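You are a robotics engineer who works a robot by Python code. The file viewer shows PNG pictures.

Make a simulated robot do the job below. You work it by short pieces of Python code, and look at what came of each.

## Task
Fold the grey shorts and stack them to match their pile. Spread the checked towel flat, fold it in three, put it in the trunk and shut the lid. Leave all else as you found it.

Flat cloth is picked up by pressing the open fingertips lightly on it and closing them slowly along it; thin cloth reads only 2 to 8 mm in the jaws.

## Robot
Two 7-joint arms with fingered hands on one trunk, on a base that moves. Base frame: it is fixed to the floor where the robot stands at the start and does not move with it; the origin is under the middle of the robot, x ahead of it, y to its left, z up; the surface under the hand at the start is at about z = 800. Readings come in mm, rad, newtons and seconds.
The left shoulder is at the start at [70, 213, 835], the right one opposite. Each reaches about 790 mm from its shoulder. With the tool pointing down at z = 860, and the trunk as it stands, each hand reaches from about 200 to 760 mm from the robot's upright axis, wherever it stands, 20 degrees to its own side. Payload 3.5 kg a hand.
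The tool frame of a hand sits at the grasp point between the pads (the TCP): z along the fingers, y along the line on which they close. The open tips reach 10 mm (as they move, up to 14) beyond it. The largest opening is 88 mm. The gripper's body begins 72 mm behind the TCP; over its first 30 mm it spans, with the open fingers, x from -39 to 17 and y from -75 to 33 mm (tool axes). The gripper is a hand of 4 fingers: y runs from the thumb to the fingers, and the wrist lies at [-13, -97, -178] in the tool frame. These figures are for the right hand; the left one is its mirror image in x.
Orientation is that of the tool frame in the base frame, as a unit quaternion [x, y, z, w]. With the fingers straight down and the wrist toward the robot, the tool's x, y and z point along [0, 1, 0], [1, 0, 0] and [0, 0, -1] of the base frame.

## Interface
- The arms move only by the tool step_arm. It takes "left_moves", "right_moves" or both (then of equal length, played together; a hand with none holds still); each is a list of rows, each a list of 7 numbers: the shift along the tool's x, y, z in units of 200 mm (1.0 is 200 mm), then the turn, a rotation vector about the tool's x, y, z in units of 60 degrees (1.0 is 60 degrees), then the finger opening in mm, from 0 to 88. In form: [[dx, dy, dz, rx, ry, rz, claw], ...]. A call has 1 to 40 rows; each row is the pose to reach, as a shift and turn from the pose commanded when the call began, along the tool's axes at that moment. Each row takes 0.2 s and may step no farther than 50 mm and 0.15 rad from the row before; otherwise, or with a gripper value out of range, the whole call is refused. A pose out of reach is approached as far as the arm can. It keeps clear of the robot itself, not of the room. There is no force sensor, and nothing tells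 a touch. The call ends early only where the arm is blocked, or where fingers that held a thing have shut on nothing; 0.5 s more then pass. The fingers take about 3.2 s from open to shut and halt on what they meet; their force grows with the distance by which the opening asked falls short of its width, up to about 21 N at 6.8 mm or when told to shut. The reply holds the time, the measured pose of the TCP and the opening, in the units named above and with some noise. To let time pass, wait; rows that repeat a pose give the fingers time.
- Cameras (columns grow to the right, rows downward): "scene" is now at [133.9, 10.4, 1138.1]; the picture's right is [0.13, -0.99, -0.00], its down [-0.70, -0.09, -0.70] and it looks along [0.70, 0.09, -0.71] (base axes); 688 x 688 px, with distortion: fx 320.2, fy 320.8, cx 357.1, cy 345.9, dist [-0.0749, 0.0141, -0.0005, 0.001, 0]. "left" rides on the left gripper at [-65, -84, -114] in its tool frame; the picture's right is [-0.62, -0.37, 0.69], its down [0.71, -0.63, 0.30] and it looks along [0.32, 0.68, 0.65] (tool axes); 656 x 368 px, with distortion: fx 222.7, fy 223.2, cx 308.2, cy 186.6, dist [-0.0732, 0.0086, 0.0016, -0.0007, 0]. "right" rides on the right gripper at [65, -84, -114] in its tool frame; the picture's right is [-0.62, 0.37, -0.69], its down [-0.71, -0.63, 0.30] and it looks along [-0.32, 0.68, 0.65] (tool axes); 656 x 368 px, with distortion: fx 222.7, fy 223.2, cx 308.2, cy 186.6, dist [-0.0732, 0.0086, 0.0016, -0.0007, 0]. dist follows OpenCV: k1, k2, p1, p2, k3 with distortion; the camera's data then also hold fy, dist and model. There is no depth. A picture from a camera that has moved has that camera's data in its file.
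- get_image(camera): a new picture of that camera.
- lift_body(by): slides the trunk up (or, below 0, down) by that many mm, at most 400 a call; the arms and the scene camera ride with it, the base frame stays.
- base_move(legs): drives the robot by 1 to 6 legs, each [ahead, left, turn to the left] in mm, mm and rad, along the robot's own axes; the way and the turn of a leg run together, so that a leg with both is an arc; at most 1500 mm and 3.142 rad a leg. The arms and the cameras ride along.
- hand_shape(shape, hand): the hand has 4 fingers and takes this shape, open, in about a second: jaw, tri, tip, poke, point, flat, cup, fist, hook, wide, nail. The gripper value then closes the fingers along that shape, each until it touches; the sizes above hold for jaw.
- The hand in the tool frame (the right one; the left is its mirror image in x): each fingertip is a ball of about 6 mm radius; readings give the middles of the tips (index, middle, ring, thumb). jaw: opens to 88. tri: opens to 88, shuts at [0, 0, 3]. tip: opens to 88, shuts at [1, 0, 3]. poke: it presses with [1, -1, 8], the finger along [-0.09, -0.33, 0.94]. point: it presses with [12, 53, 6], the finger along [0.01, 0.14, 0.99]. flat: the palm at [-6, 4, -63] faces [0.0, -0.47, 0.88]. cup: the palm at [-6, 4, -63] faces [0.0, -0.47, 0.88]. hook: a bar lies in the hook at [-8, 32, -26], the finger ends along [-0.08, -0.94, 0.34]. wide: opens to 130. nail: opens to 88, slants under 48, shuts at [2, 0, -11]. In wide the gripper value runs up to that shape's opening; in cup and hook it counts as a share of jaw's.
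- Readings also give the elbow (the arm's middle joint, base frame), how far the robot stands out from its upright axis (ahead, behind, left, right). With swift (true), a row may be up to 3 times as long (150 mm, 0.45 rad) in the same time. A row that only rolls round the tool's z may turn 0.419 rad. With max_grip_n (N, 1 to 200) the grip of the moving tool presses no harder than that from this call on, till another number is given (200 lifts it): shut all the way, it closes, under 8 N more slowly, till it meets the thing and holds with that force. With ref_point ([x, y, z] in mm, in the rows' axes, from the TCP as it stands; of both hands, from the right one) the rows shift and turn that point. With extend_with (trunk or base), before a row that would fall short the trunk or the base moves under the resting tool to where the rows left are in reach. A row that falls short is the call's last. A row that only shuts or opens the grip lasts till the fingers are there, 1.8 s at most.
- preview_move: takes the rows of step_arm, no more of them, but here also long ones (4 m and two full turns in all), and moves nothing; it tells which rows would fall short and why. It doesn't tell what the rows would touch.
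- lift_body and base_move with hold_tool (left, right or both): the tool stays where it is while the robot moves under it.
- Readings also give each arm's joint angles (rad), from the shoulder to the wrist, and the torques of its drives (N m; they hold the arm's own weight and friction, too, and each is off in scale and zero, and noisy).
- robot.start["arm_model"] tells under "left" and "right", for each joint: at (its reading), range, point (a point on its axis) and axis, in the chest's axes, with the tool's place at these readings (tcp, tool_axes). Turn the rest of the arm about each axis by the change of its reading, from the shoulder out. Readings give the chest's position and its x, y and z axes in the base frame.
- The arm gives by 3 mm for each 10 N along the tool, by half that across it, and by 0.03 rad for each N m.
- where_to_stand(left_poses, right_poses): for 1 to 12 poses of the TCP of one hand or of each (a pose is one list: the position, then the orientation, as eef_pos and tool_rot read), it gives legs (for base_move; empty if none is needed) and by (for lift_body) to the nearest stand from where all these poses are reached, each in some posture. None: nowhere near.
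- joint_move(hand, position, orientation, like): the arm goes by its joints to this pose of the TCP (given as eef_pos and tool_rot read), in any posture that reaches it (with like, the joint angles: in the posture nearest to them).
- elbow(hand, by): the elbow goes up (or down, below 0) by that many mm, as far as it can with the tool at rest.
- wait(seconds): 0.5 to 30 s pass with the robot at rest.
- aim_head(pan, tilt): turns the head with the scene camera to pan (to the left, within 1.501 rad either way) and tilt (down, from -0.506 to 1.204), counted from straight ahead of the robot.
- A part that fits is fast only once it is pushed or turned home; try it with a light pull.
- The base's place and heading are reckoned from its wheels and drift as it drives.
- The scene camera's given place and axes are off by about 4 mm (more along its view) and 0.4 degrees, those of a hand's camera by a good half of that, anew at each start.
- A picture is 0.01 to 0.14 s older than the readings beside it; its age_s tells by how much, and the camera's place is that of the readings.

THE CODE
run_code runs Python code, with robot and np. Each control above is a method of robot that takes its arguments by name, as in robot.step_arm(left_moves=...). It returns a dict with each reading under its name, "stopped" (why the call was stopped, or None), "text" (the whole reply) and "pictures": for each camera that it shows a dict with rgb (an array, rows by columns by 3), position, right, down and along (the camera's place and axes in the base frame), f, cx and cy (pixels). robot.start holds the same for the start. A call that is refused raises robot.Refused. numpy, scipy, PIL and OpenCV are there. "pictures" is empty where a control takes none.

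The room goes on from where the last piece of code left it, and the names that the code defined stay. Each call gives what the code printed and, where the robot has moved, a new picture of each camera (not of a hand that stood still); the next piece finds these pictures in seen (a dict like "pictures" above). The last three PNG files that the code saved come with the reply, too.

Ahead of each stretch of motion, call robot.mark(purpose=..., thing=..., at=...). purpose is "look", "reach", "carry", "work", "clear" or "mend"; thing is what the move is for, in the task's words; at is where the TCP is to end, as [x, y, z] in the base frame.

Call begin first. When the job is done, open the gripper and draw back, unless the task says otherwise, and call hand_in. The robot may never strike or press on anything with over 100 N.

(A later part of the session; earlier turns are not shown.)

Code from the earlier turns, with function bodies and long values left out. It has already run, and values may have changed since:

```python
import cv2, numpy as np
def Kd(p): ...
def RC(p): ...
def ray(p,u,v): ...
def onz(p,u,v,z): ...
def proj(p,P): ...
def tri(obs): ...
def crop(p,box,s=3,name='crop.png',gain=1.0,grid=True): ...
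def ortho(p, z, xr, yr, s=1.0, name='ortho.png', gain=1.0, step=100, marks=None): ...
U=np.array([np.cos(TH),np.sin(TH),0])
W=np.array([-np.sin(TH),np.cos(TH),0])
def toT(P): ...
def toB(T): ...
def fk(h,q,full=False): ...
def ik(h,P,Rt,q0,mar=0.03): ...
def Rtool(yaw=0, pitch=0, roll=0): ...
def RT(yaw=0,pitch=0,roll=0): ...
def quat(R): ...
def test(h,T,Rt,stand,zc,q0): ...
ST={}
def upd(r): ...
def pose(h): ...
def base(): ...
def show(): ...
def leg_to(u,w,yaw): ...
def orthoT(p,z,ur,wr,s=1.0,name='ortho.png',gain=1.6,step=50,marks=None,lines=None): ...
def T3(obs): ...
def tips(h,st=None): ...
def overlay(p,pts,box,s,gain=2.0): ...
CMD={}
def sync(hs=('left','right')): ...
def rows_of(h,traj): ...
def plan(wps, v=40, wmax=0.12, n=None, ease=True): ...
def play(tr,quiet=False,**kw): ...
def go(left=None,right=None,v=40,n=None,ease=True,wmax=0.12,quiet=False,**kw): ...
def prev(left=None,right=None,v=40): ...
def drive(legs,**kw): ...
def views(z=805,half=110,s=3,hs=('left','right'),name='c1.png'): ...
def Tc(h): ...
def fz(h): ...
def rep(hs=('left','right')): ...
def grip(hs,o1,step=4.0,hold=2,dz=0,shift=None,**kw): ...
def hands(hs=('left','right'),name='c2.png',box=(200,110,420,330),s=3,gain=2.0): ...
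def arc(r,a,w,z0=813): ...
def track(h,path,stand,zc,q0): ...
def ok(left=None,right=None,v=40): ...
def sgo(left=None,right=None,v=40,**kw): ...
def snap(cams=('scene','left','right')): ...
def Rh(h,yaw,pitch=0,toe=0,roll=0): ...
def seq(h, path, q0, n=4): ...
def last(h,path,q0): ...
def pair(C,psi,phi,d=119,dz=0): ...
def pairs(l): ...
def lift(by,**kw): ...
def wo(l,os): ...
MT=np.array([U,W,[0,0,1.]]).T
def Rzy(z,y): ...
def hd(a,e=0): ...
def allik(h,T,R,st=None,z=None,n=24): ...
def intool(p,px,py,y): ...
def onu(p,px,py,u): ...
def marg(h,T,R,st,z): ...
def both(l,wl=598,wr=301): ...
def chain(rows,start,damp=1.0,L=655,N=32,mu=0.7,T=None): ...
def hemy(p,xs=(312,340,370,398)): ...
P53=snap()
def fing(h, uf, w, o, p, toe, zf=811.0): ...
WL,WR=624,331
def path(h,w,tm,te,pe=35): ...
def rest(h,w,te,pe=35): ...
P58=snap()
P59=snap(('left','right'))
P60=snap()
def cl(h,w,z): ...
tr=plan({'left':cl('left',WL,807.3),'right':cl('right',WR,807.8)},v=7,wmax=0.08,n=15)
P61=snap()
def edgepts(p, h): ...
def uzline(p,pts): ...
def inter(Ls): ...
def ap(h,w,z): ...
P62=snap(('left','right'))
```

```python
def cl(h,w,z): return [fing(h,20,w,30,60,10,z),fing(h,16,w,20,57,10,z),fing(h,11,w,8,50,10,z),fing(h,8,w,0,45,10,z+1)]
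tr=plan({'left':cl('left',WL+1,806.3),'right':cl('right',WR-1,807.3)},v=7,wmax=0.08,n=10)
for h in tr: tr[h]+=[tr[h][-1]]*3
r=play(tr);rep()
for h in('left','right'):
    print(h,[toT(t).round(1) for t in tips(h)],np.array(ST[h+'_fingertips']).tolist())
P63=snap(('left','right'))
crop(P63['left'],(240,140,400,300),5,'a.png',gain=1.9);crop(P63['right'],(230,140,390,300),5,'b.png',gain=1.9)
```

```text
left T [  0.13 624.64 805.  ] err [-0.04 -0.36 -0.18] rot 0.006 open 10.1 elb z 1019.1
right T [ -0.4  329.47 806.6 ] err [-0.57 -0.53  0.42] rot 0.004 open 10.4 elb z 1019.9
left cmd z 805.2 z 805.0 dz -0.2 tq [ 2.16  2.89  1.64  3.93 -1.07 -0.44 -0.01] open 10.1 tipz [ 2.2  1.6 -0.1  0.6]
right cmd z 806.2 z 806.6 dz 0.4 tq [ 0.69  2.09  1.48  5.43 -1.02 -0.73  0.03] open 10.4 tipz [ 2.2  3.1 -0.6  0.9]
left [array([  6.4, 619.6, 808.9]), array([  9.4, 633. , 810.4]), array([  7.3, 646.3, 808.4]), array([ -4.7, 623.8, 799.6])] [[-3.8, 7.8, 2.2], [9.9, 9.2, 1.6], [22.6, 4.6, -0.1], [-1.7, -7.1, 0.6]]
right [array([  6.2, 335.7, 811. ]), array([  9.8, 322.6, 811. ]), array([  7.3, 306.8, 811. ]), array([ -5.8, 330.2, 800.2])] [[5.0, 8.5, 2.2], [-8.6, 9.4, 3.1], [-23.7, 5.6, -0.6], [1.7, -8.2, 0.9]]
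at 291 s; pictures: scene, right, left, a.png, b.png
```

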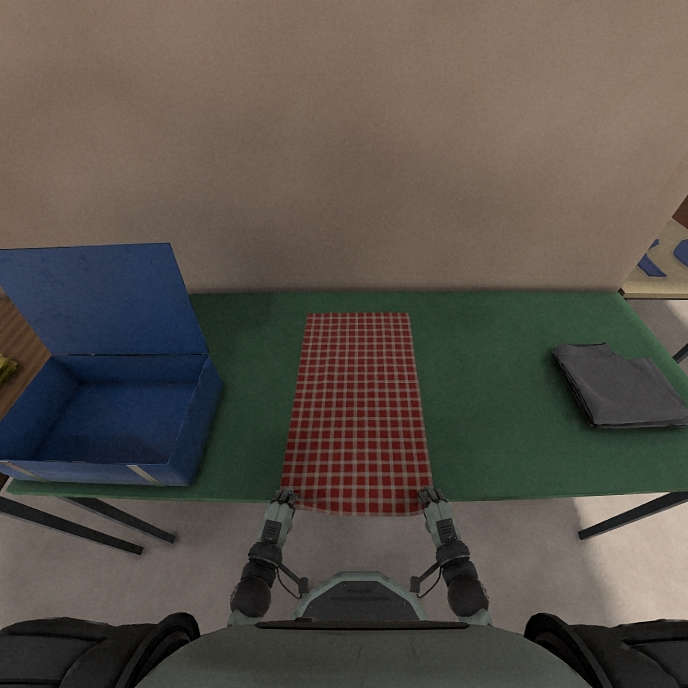

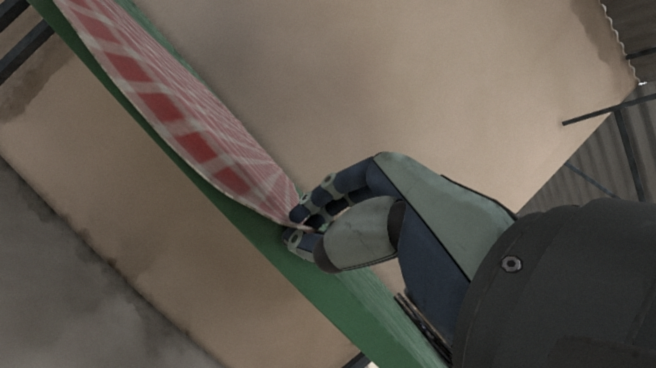

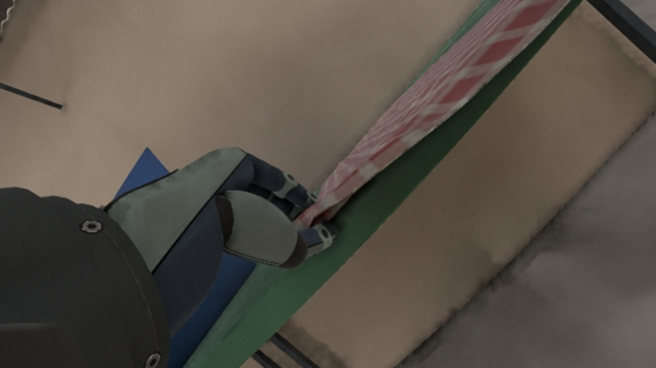

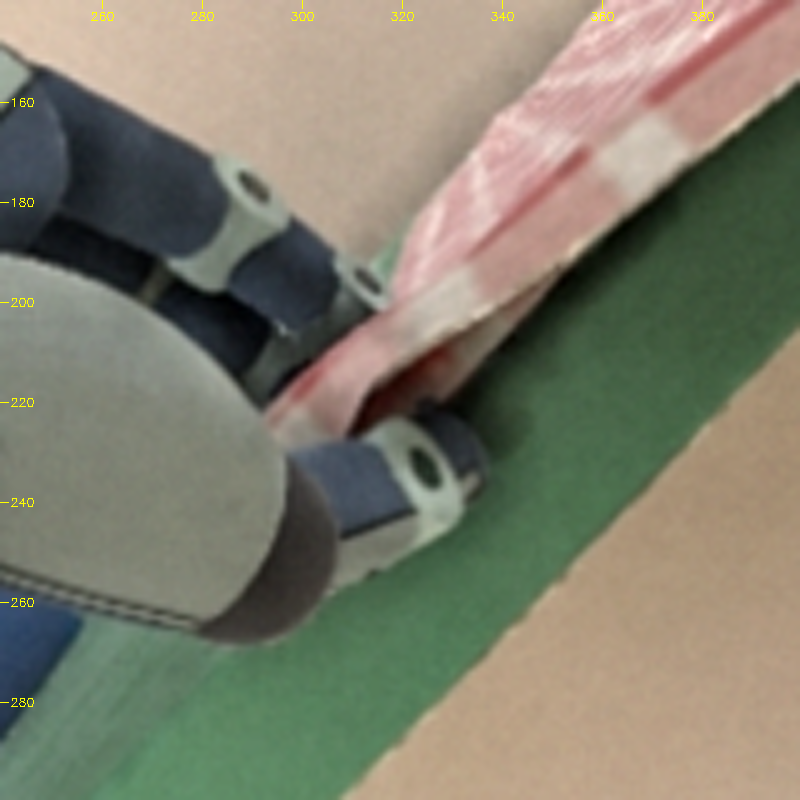

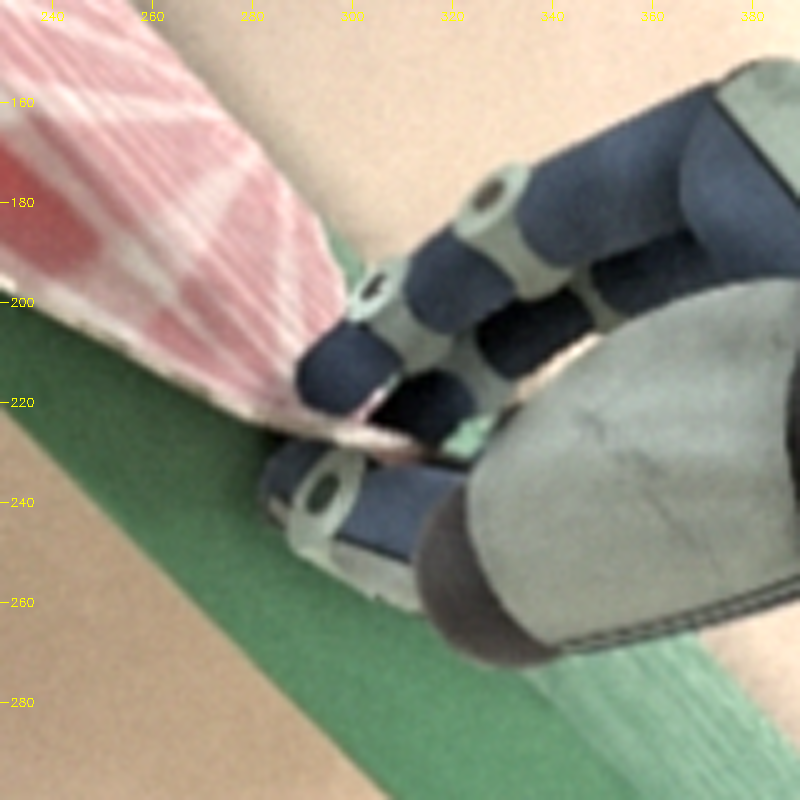

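```python
robot.mark(purpose='work',thing='checked towel',at=toB([280,330,835]).tolist())
def fo(h,w,dw): return [([-25,w,815],Rh(h,0,43,10),0),([-69,w,826],Rh(h,0,36,10),0),([-35,w,872],Rh(h,0,26,10),0),([35,w+dw*.3,925],Rh(h,0,15,10),0),([125,w+dw*.6,955],Rh(h,0,6,10),0),([205,w+dw*.9,908],Rh(h,0,0,10),0),([262,w+dw,850],Rh(h,0,-5,10),0)]
sgo(left=fo('left',WL+1,-3),right=fo('right',WR-1,-3),v=20)
P64=snap();show()
orthoT(P64['scene'],803,(50,650),(230,720),1.8,'b.png')
```

```text
left T [263.38 621.65 849.5 ] err [ 1.38 -0.35 -0.5 ] rot 0.006 open 1.4 elb z 1126.1
right T [263.5  327.28 849.6 ] err [ 1.5   0.28 -0.4 ] rot 0.002 open 2.8 elb z 1127.1
t 298.3 base T [-342.48  474.47] yaw -0.3 chest z 1268.5
  left [263.38 621.65 849.5 ] open 1.4 elbow [ -37.59  796.56 1126.1 ] q [ 0.98  0.46  1.98  1.13  0.78  0.62 -1.58]
  right [263.5  327.28 849.6 ] open 2.8 elbow [ -39.51  156.47 1127.1 ] q [ 0.99  0.46  1.98  1.12  0.78  0.61 -1.59]
at 298 s; pictures: scene, right, left, b.png
```

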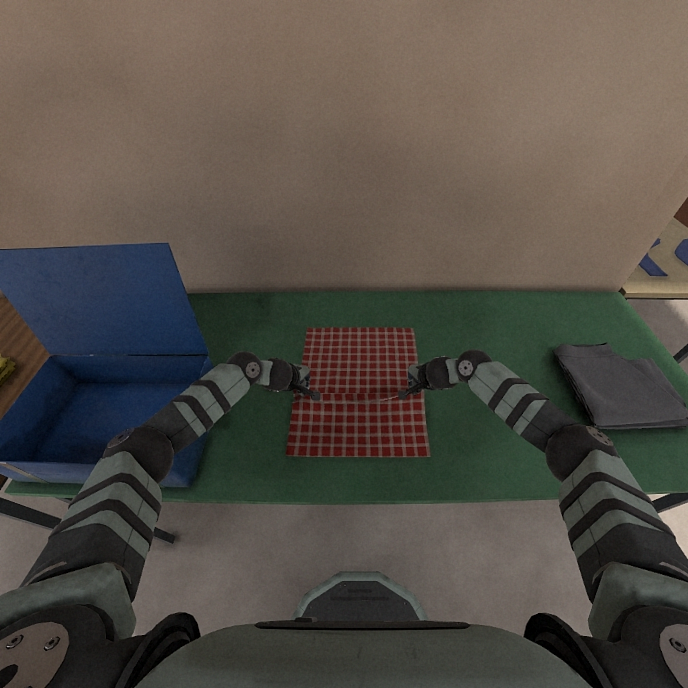

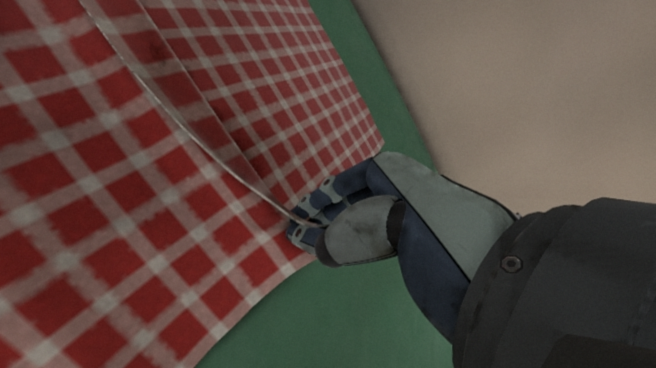

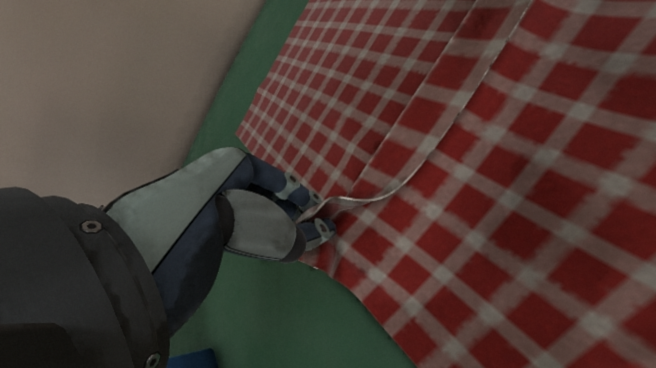

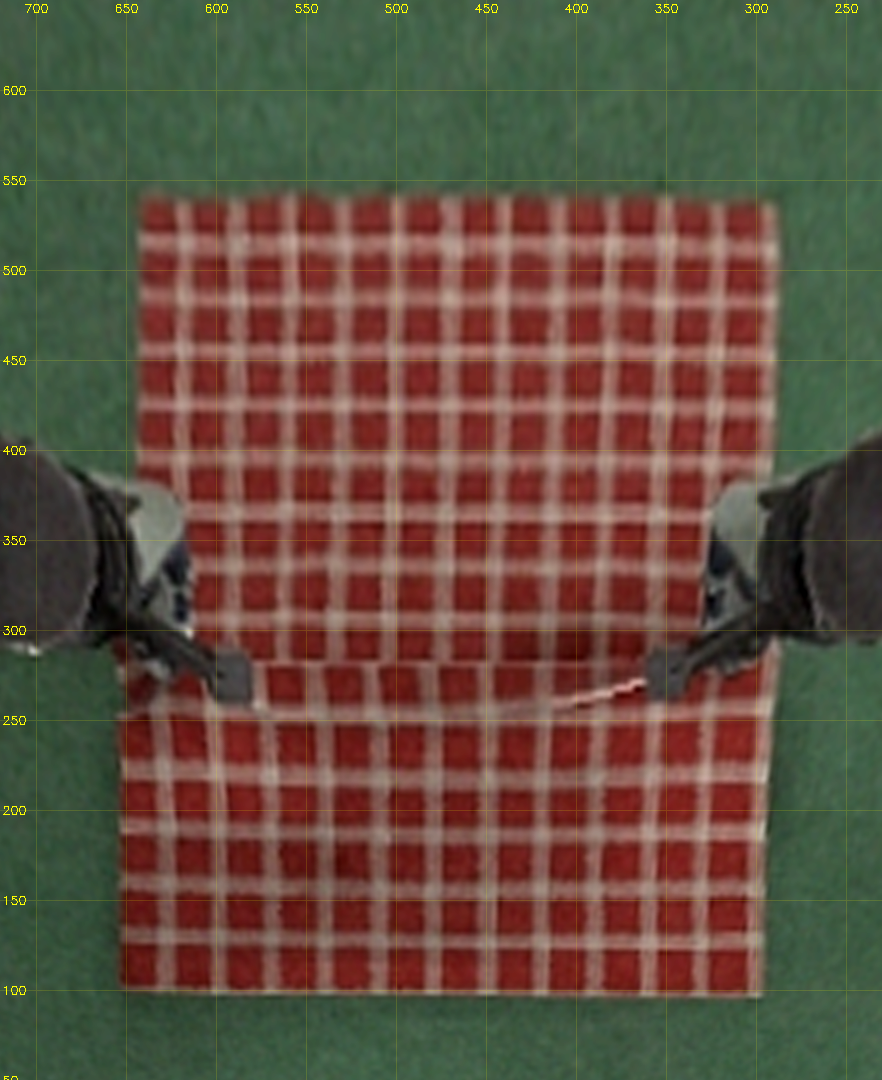

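```python
def fo2(h,w): return [([283,w,822],Rh(h,0,-13,8),0)]
sgo(left=fo2('left',620),right=fo2('right',325),v=12)
robot.mark(purpose='clear',thing='checked towel',at=toB([335,325,880]).tolist())
grip(('left','right'),26,step=5.5,hold=1,dz=2)
def fo3(h,w): return [([312,w,825],Rh(h,0,-7,6),34),([338,w,845],Rh(h,0,0,4),40),([345,w,885],Rh(h,0,2,4),44)]
sgo(left=fo3('left',620),right=fo3('right',325),v=14)
P65=snap();show()
orthoT(P65['scene'],803,(50,650),(230,720),1.8,'b.png')
```

```text
left T [284.08 620.12 821.9 ] err [ 1.08  0.12 -0.1 ] rot 0.001 open 1.4 elb z 1145.0
right T [283.56 324.64 821.7 ] err [ 0.56 -0.36 -0.3 ] rot 0.005 open 2.8 elb z 1146.1
left T [283.78 620.32 823.7 ] err [ 0.78  0.32 -0.3 ] rot 0.003 open 23.5 elb z 1145.0
right T [284.13 324.54 824.  ] err [ 1.13 -0.46  0.  ] rot 0.005 open 26.9 elb z 1146.9
left T [345.25 620.85 885.2 ] err [0.25 0.85 0.2 ] rot 0.006 open 42.6 elb z 1151.0
right T [345.95 324.45 884.6 ] err [ 0.95 -0.55 -0.4 ] rot 0.004 open 43.1 elb z 1151.9
t 306.2 base T [-342.48  474.47] yaw -0.3 chest z 1267.9
  left [345.25 620.85 885.2 ] open 42.6 elbow [  -7.99  748.34 1151.  ] q [ 1.12  0.29  1.97  0.78  0.63  0.55 -1.68]
  right [345.95 324.45 884.6 ] open 43.1 elbow [ -10.73  203.24 1151.9 ] q [ 1.12  0.29  1.98  0.75  0.63  0.53 -1.7 ]
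at 306 s; pictures: scene, right, left, b.png
```

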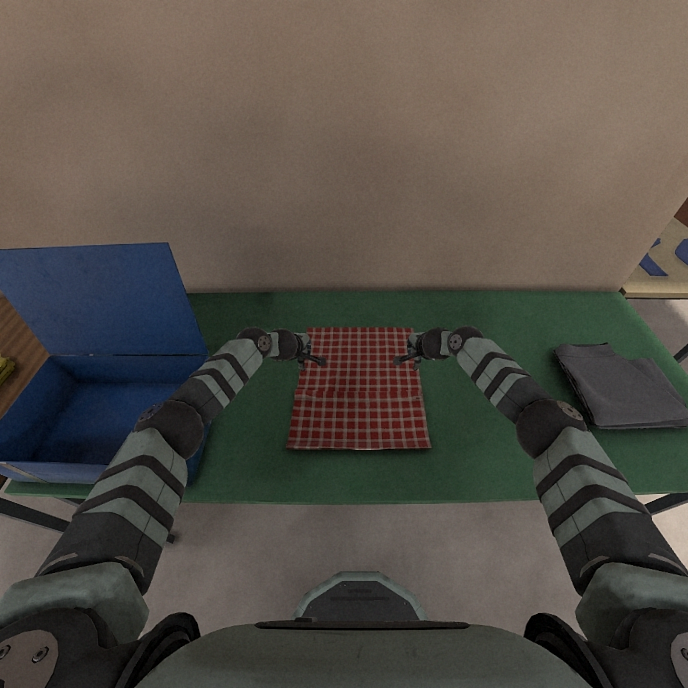

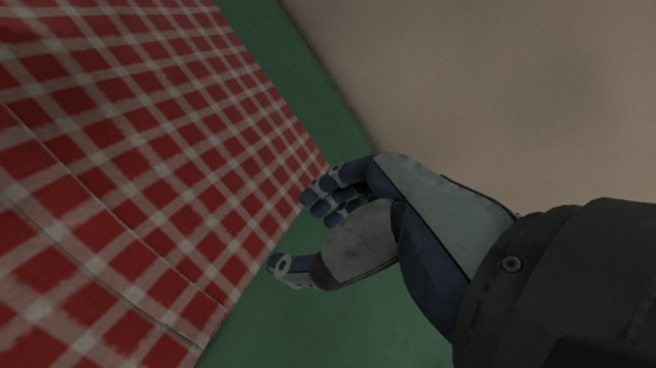

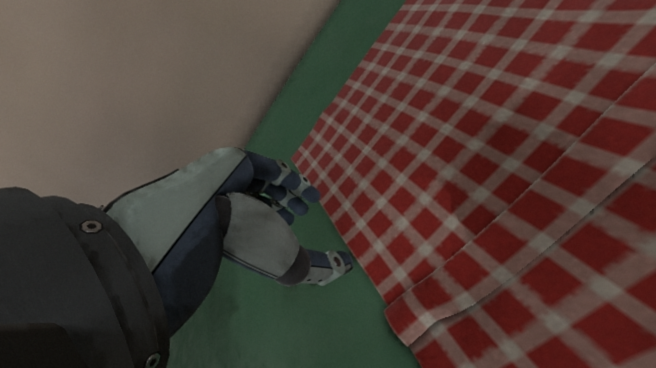

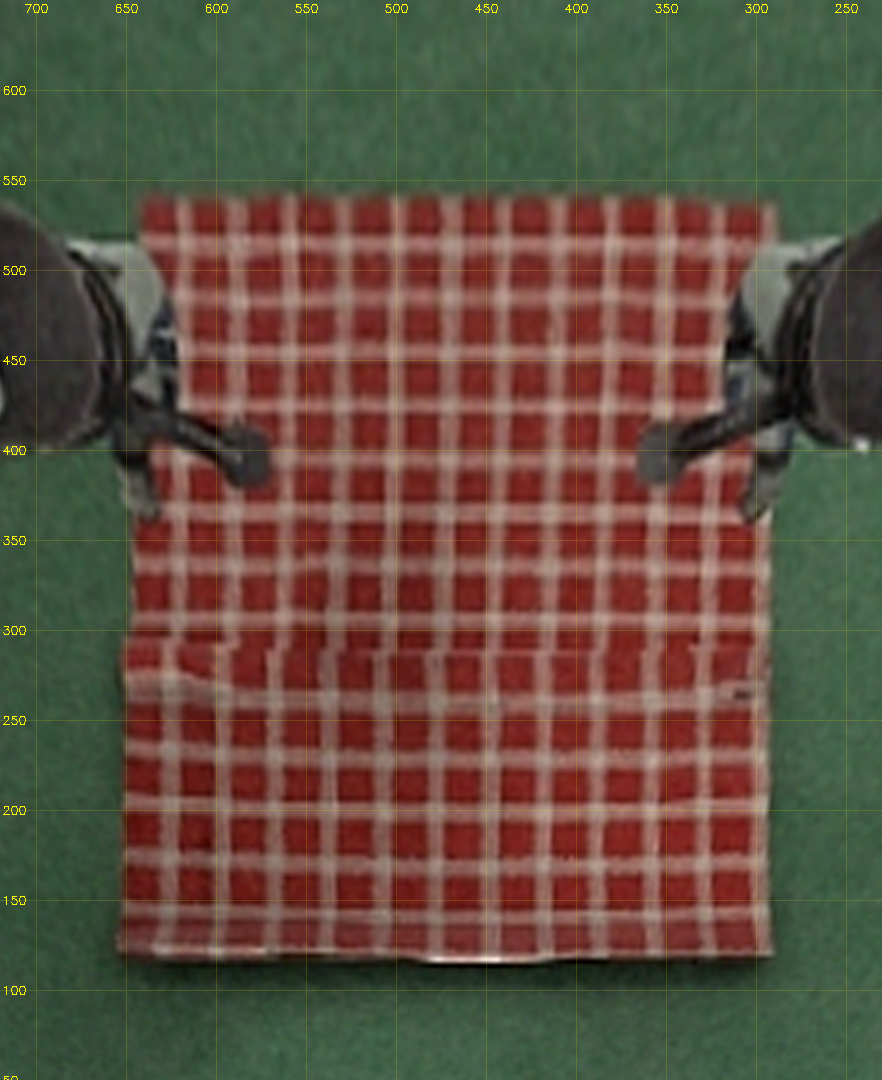

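```python
crop(P65['left'],(360,40,656,368),3.2,'a.png',gain=2.0);crop(P65['right'],(0,80,280,368),3.5,'b.png',gain=2.0)
crop(P65['scene'],(275,370,445,465),6,'c.png',gain=1.9)
```

```text
at 306 s; pictures: a.png, b.png, c.png
```

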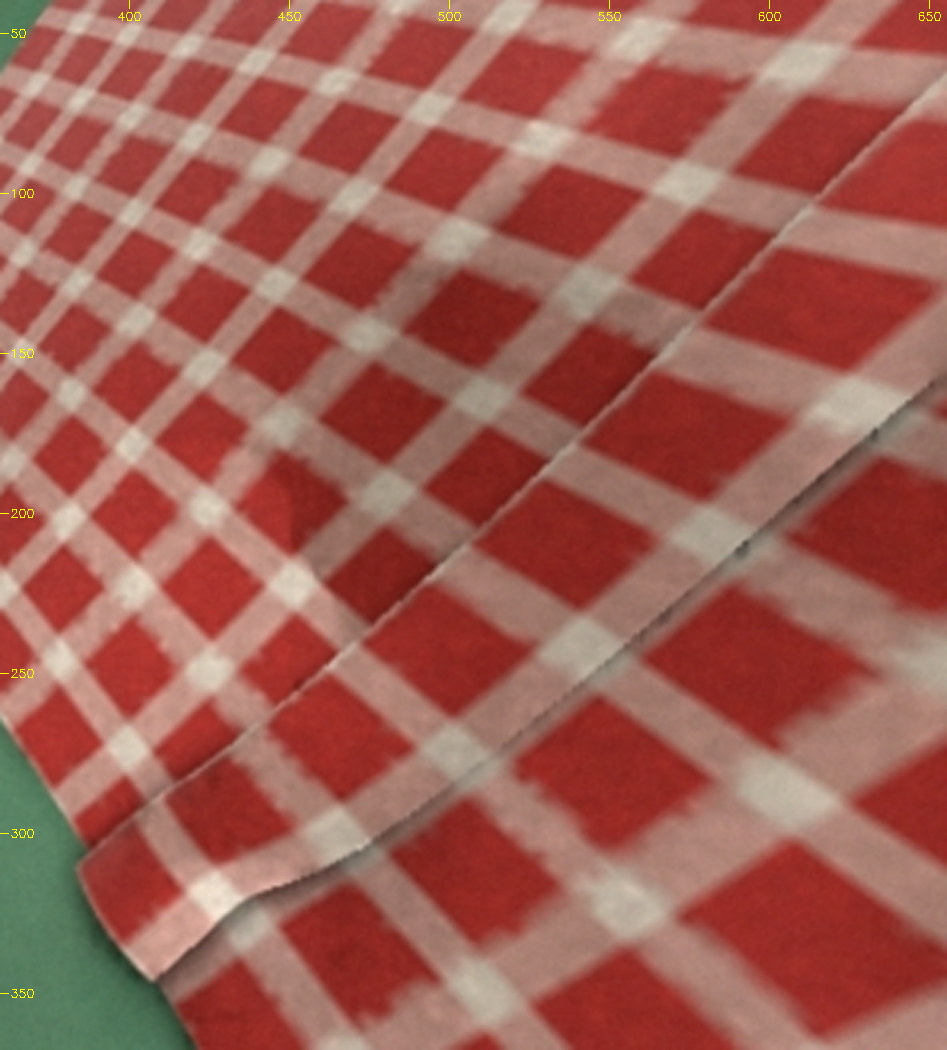

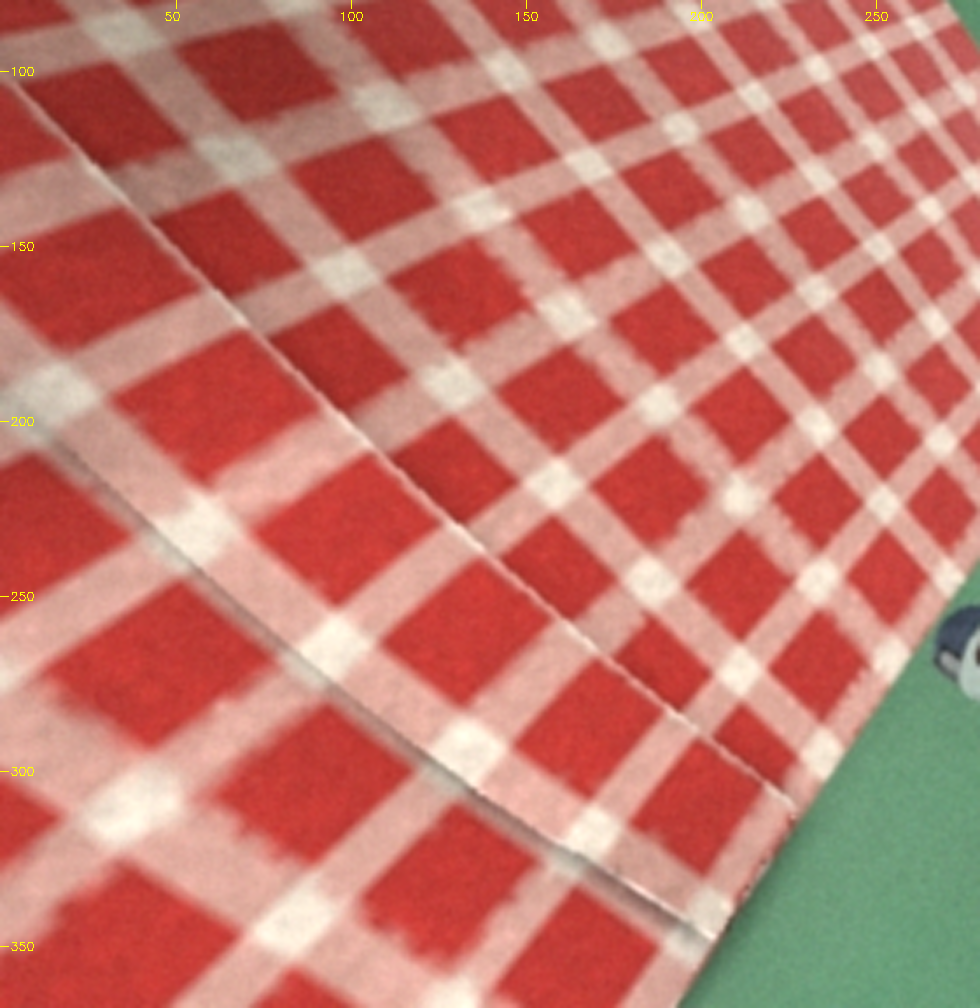

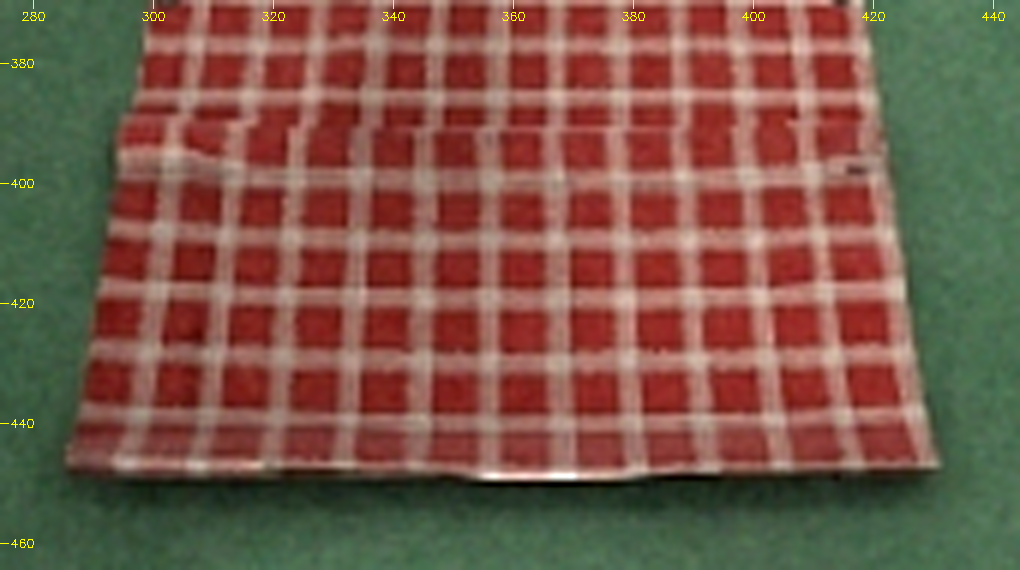

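```python
S,Lc,Rc_=P65['scene'],P65['left'],P65['right']
def tri2(pl,ps,cam,off):
    S2=dict(S);S2['position']=np.array(S['position'])+U*off[0]+W*off[1]
    return T3([(cam,*pl),(S2,*ps)])
zb=804
print('base crosses L',[(toT(onz(Lc,*a,zb)).round(1),toT(onz(S,*b,zb)).round(1)) for a,b in[((400,274),(306.2,385.5)),((425,250),(316.2,385.5)),((451,223),(326.3,385.6))]])
print('base crosses R',[(toT(onz(Rc_,*a,zb)).round(1),toT(onz(S,*b,zb)).round(1)) for a,b in[((211,272),(409.3,385.6)),((185,246),(399,385.6)),((158,217),(388.5,385.6))]])
for z in(804,808,812,816,820):
    print(z,'L corner',toT(onz(Lc,408,346,z)).round(),toT(onz(S,293.5,396.5,z)).round(),'L edge2',toT(onz(Lc,435,322,z)).round(),toT(onz(S,303,396,z)).round(),'crease',toT(onz(Lc,384,311,z)).round(),toT(onz(S,295,389.3,z)).round(),'R',toT(onz(Rc_,204,347,z)).round(),toT(onz(S,421.5,397.5,z)).round())
# between the two hand cameras, in the middle
print([toT(onz(Lc,*q,806)).round() for q in[(633,176),(592,210),(548,250)]],[toT(onz(Rc_,*q,806)).round() for q in[(12,200),(52,241),(90,273)]])
```

```text
base crosses L [(array([315.1, 621.8, 804. ]), array([306.2, 620.6, 804. ])), (array([315.4, 592.7, 804. ]), array([306.2, 591.9, 804. ])), (array([316.4, 563.4, 804. ]), array([305.8, 562.9, 804. ]))]
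base crosses R [(array([314.7, 328.3, 804. ]), array([304.7, 325.8, 804. ])), (array([315.7, 358.2, 804. ]), array([304.9, 355.3, 804. ])), (array([317.3, 388.3, 804. ]), array([305.1, 385.3, 804. ]))]
804 L corner [273. 652. 804.] [269. 653. 804.] L edge2 [274. 624. 804.] [271. 626. 804.] crease [302. 653. 804.] [293. 651. 804.] R [272. 296. 804.] [265. 296. 804.]
808 L corner [272. 650. 808.] [267. 652. 808.] L edge2 [274. 622. 808.] [268. 625. 808.] crease [301. 651. 808.] [291. 650. 808.] R [272. 298. 808.] [262. 297. 808.]
812 L corner [272. 648. 812.] [264. 651. 812.] L edge2 [273. 621. 812.] [266. 625. 812.] crease [300. 649. 812.] [288. 649. 812.] R [272. 300. 812.] [260. 298. 812.]
816 L corner [271. 646. 816.] [262. 650. 816.] L edge2 [273. 620. 816.] [263. 624. 816.] crease [299. 647. 816.] [285. 648. 816.] R [271. 302. 816.] [257. 299. 816.]
820 L corner [271. 645. 820.] [259. 649. 820.] L edge2 [272. 618. 820.] [261. 623. 820.] crease [298. 645. 820.] [283. 648. 820.] R [271. 303. 820.] [255. 300. 820.]
[array([264., 480., 806.]), array([265., 506., 806.]), array([265., 538., 806.])] [array([267., 446., 806.]), array([265., 416., 806.]), array([265., 388., 806.])]
at 306 s; pictures: none, as the robot has not moved
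```

```python
def thumb(h,ut,w,zt,o,p,toe=5):
    R=Rh(h,0,p,toe);d=MT.T@R@np.array([0,-(6+o/2),2]);return (np.array([ut,w,zt])-d,R,o)
robot.mark(purpose='mend',thing='checked towel',at=toB(thumb('left',259,632,814,50,25)[0]).tolist())
sgo(left=[thumb('left',258,632,845,48,20),thumb('left',258,632,814.5,50,25)],right=[thumb('right',255,322,845,48,20),thumb('right',255,322,815.5,50,25)],v=20)
rep()
for h in('left','right'):
    print(h,[toT(t).round(1) for t in tips(h)])
P66=snap()
crop(P66['left'],(270,130,470,330),4.5,'a.png',gain=1.9);crop(P66['right'],(160,130,360,330),4.5,'b.png',gain=1.9)
```

```text
left T [285.92 629.65 829.6 ] err [0.77 0.03 0.19] rot 0.004 open 50.1 elb z 1091.0
right T [283.97 324.69 830.3 ] err [ 1.82  0.32 -0.11] rot 0.003 open 47.9 elb z 1087.0
left cmd z 829.4 z 829.6 dz 0.2 tq [12.62  1.84  4.56  2.1  -1.15  0.01  0.11] open 50.1 tipz [4.3 2.4 0.2 3.1]
right cmd z 830.4 z 830.3 dz -0.1 tq [11.58  0.78  4.14  3.48 -1.16 -0.16  0.06] open 47.9 tipz [3.2 3.2 1.7 2.1]
left [array([315.3, 621.1, 838.8]), array([315.9, 636.4, 840.5]), array([316.1, 651.6, 842.4]), array([259.8, 632.4, 814. ])]
right [array([311.8, 331.7, 840. ]), array([313.7, 317.8, 840.2]), array([314. , 304.2, 841.5]), array([257.2, 323.3, 815.6])]
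at 309 s; pictures: scene, right, left, a.png, b.png
```

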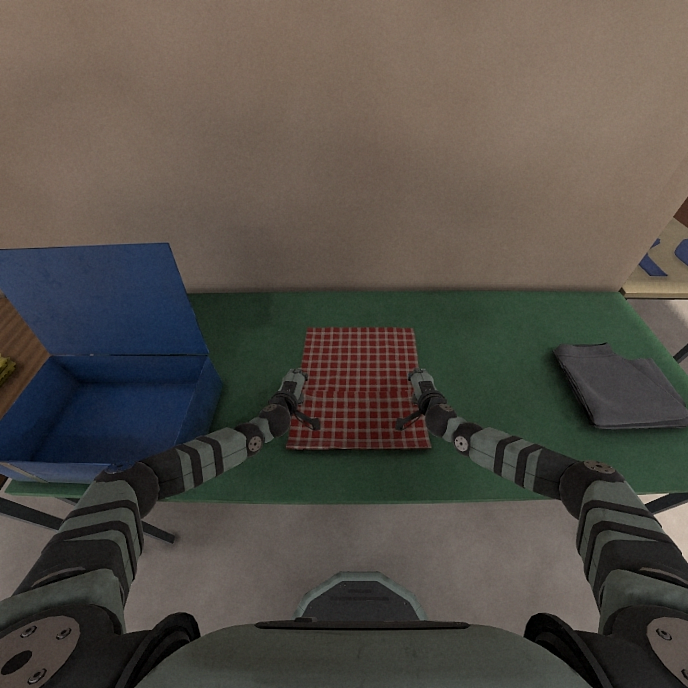

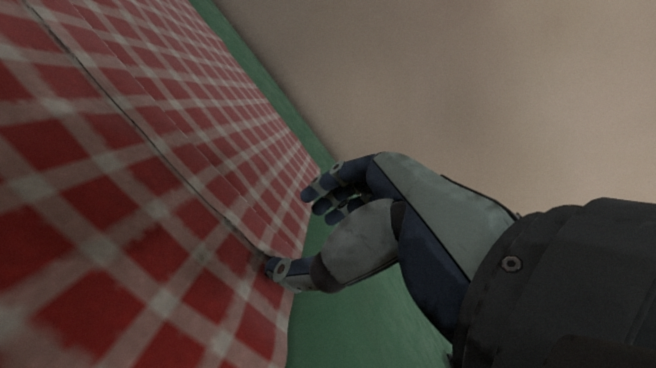

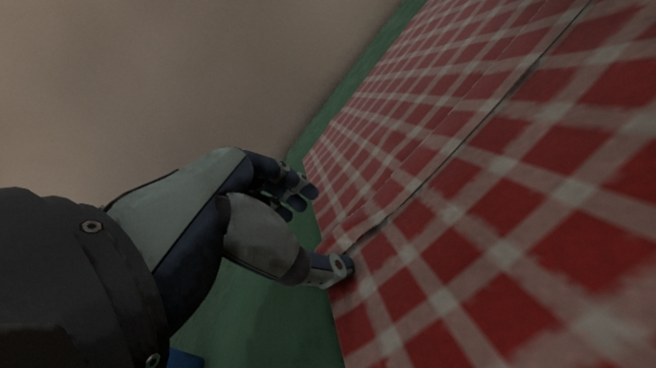

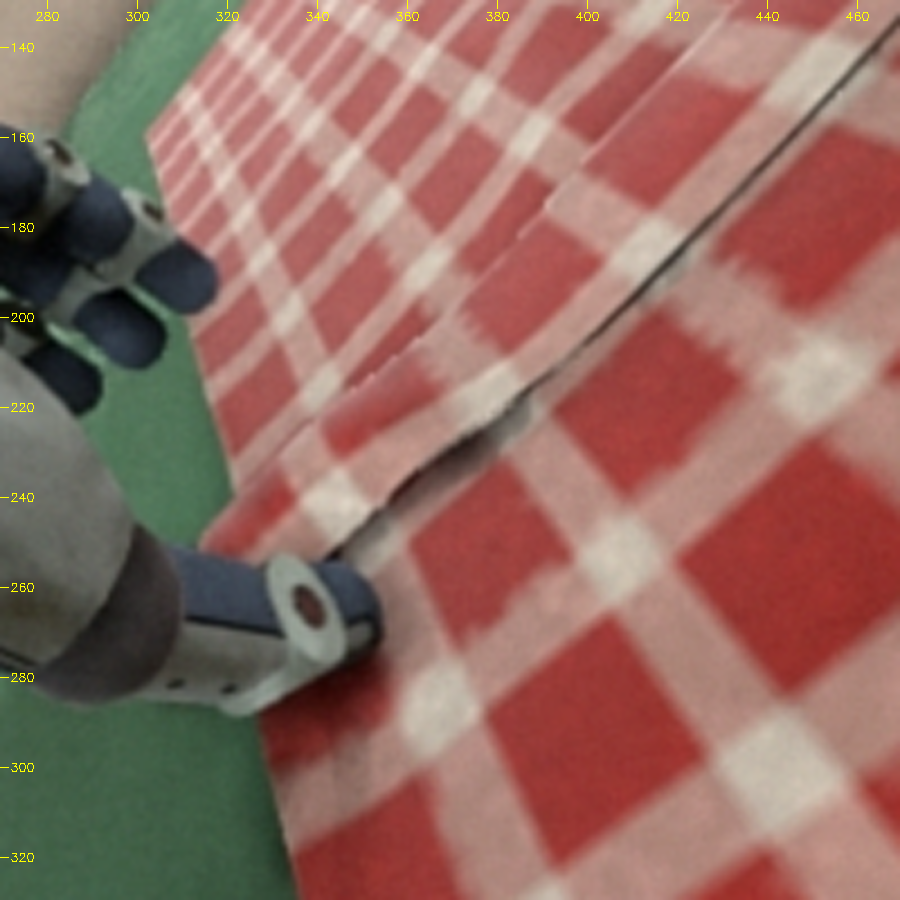

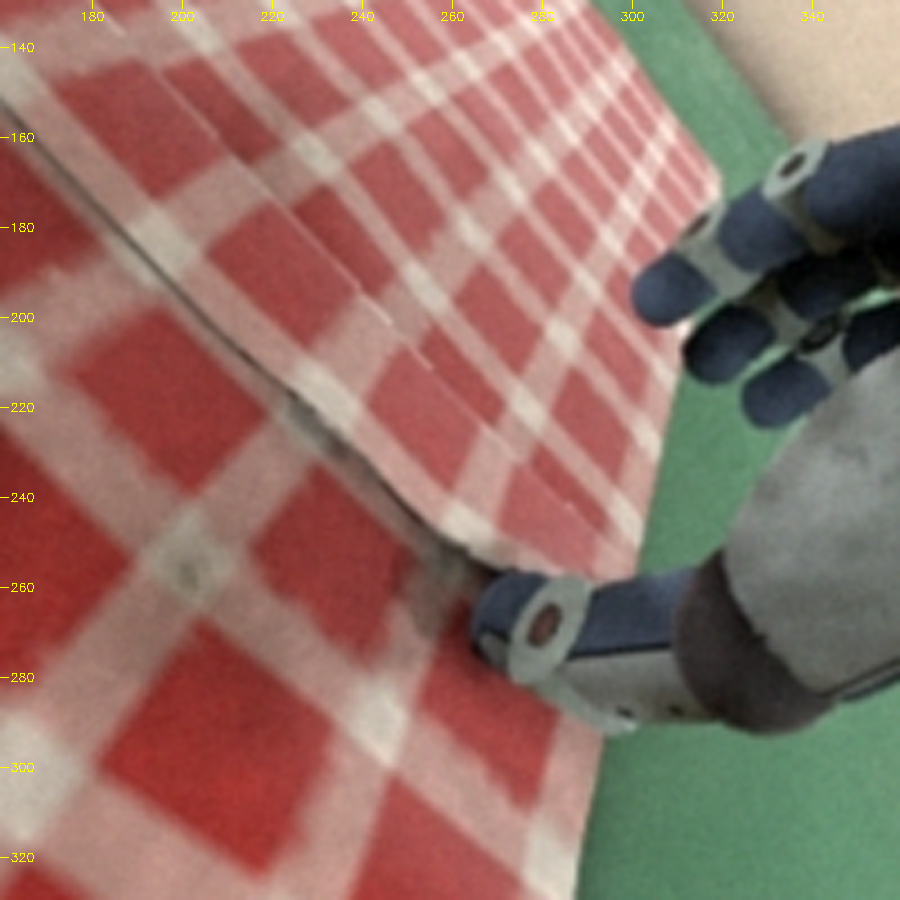

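```python
A,B=P65['left'],P66['left']
for n,a,b in[('hem patch1',(425,319),(345,241)),('hem patch2',(466,300),(380,216)),('hem patch3',(502,273),(414,185)),('base cross',(400,274),(341,215)),('base cross2',(425,250),(364,189)),('top cross2',(510,349),(407,253)),('top cross3',(555,322),(452,213))]:
    X,e=T3([(A,*a),(B,*b)]);print('L',n,X.round(1),np.round(e,1))
A,B=P65['right'],P66['right']
for n,a,b in[('hem patch1',(169,318),(263,247)),('hem patch2',(134,294),(231,217)),('hem patch3',(95,265),(194,182)),('base cross',(211,272),(276,221)),('base cross2',(185,246),(254,192)),('top cross2',(84,342),(201,254)),('top cross1',(128,365),(244,289))]:
    X,e=T3([(A,*a),(B,*b)]);print('R',n,X.round(1),np.round(e,1))
```

```text
L hem patch1 [278.2 624.5 813.8] [0.4 0.4]
L hem patch2 [272.  595.  811.8] [0.3 0.3]
L hem patch3 [271.  567.3 809.9] [0.8 0.8]
L base cross [313.5 620.6 809. ] [0.4 0.4]
L base cross2 [313.8 592.3 808.9] [0.4 0.4]
L top cross2 [239.9 596.2 808.9] [0.5 0.5]
L top cross3 [238.3 567.8 808.8] [0.5 0.5]
R hem patch1 [272.8 331.3 808.2] [0.5 0.5]
R hem patch2 [271.2 360.  807.9] [0.1 0.1]
R hem patch3 [269.8 389.8 807.1] [0.2 0.2]
R base cross [314.7 327.8 803.8] [0.5 0.5]
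R base cross2 [314.8 358.2 806.8] [0.3 0.3]
R top cross2 [238.8 359.9 804.3] [0.7 0.7]
R top cross1 [241.  330.5 804.3] [1.4 1.4]
at 309 s; pictures: none, as the robot has not moved
```

```python
def fl(h,c,w,z): return [thumb(h,c-2,w,z,50,25),thumb(h,c+3,w,z,50,25),thumb(h,c+8,w,z+4,50,25),thumb(h,c+14,w,z+9,50,25),thumb(h,c+22,w,z+14,50,25)]
sgo(left=fl('left',265.5,625,814.3),right=fl('right',261,321,812.7),v=3.2)
rep()
for h in('left','right'):
    print(h,[toT(t).round(1) for t in tips(h)])
P67=snap()
crop(P67['left'],(270,130,470,330),4.5,'a.png',gain=1.9);crop(P67['right'],(160,130,360,330),4.5,'b.png',gain=1.9)
orthoT(P67['scene'],803,(50,650),(230,720),1.6,'c.png')
```

```text
left T [315.81 622.49 842.9 ] err [ 1.16 -0.13 -0.31] rot 0.004 open 50.4 elb z 1095.1
right T [310.81 323.64 841.2 ] err [ 0.66  0.27 -0.41] rot 0.003 open 51.5 elb z 1094.1
left cmd z 843.2 z 842.9 dz -0.3 tq [13.75  1.19  4.53  1.84 -1.21 -0.01  0.06] open 50.4 tipz [4.3 2.4 0.2 2.5]
right cmd z 841.6 z 841.2 dz -0.4 tq [12.67  1.34  4.99  3.11 -1.42 -0.08 -0.04] open 51.5 tipz [3.2 3.2 1.7 3.3]
left [array([345.2, 613.9, 852.1]), array([345.8, 629.2, 853.8]), array([346. , 644.5, 855.7]), array([288.3, 624.5, 827.4])]
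right [array([338.7, 330.7, 850.9]), array([340.5, 316.8, 851.1]), array([340.9, 303.2, 852.4]), array([283.2, 321. , 824.7])]
at 312 s; pictures: scene, right, left, a.png, b.png, c.png
```

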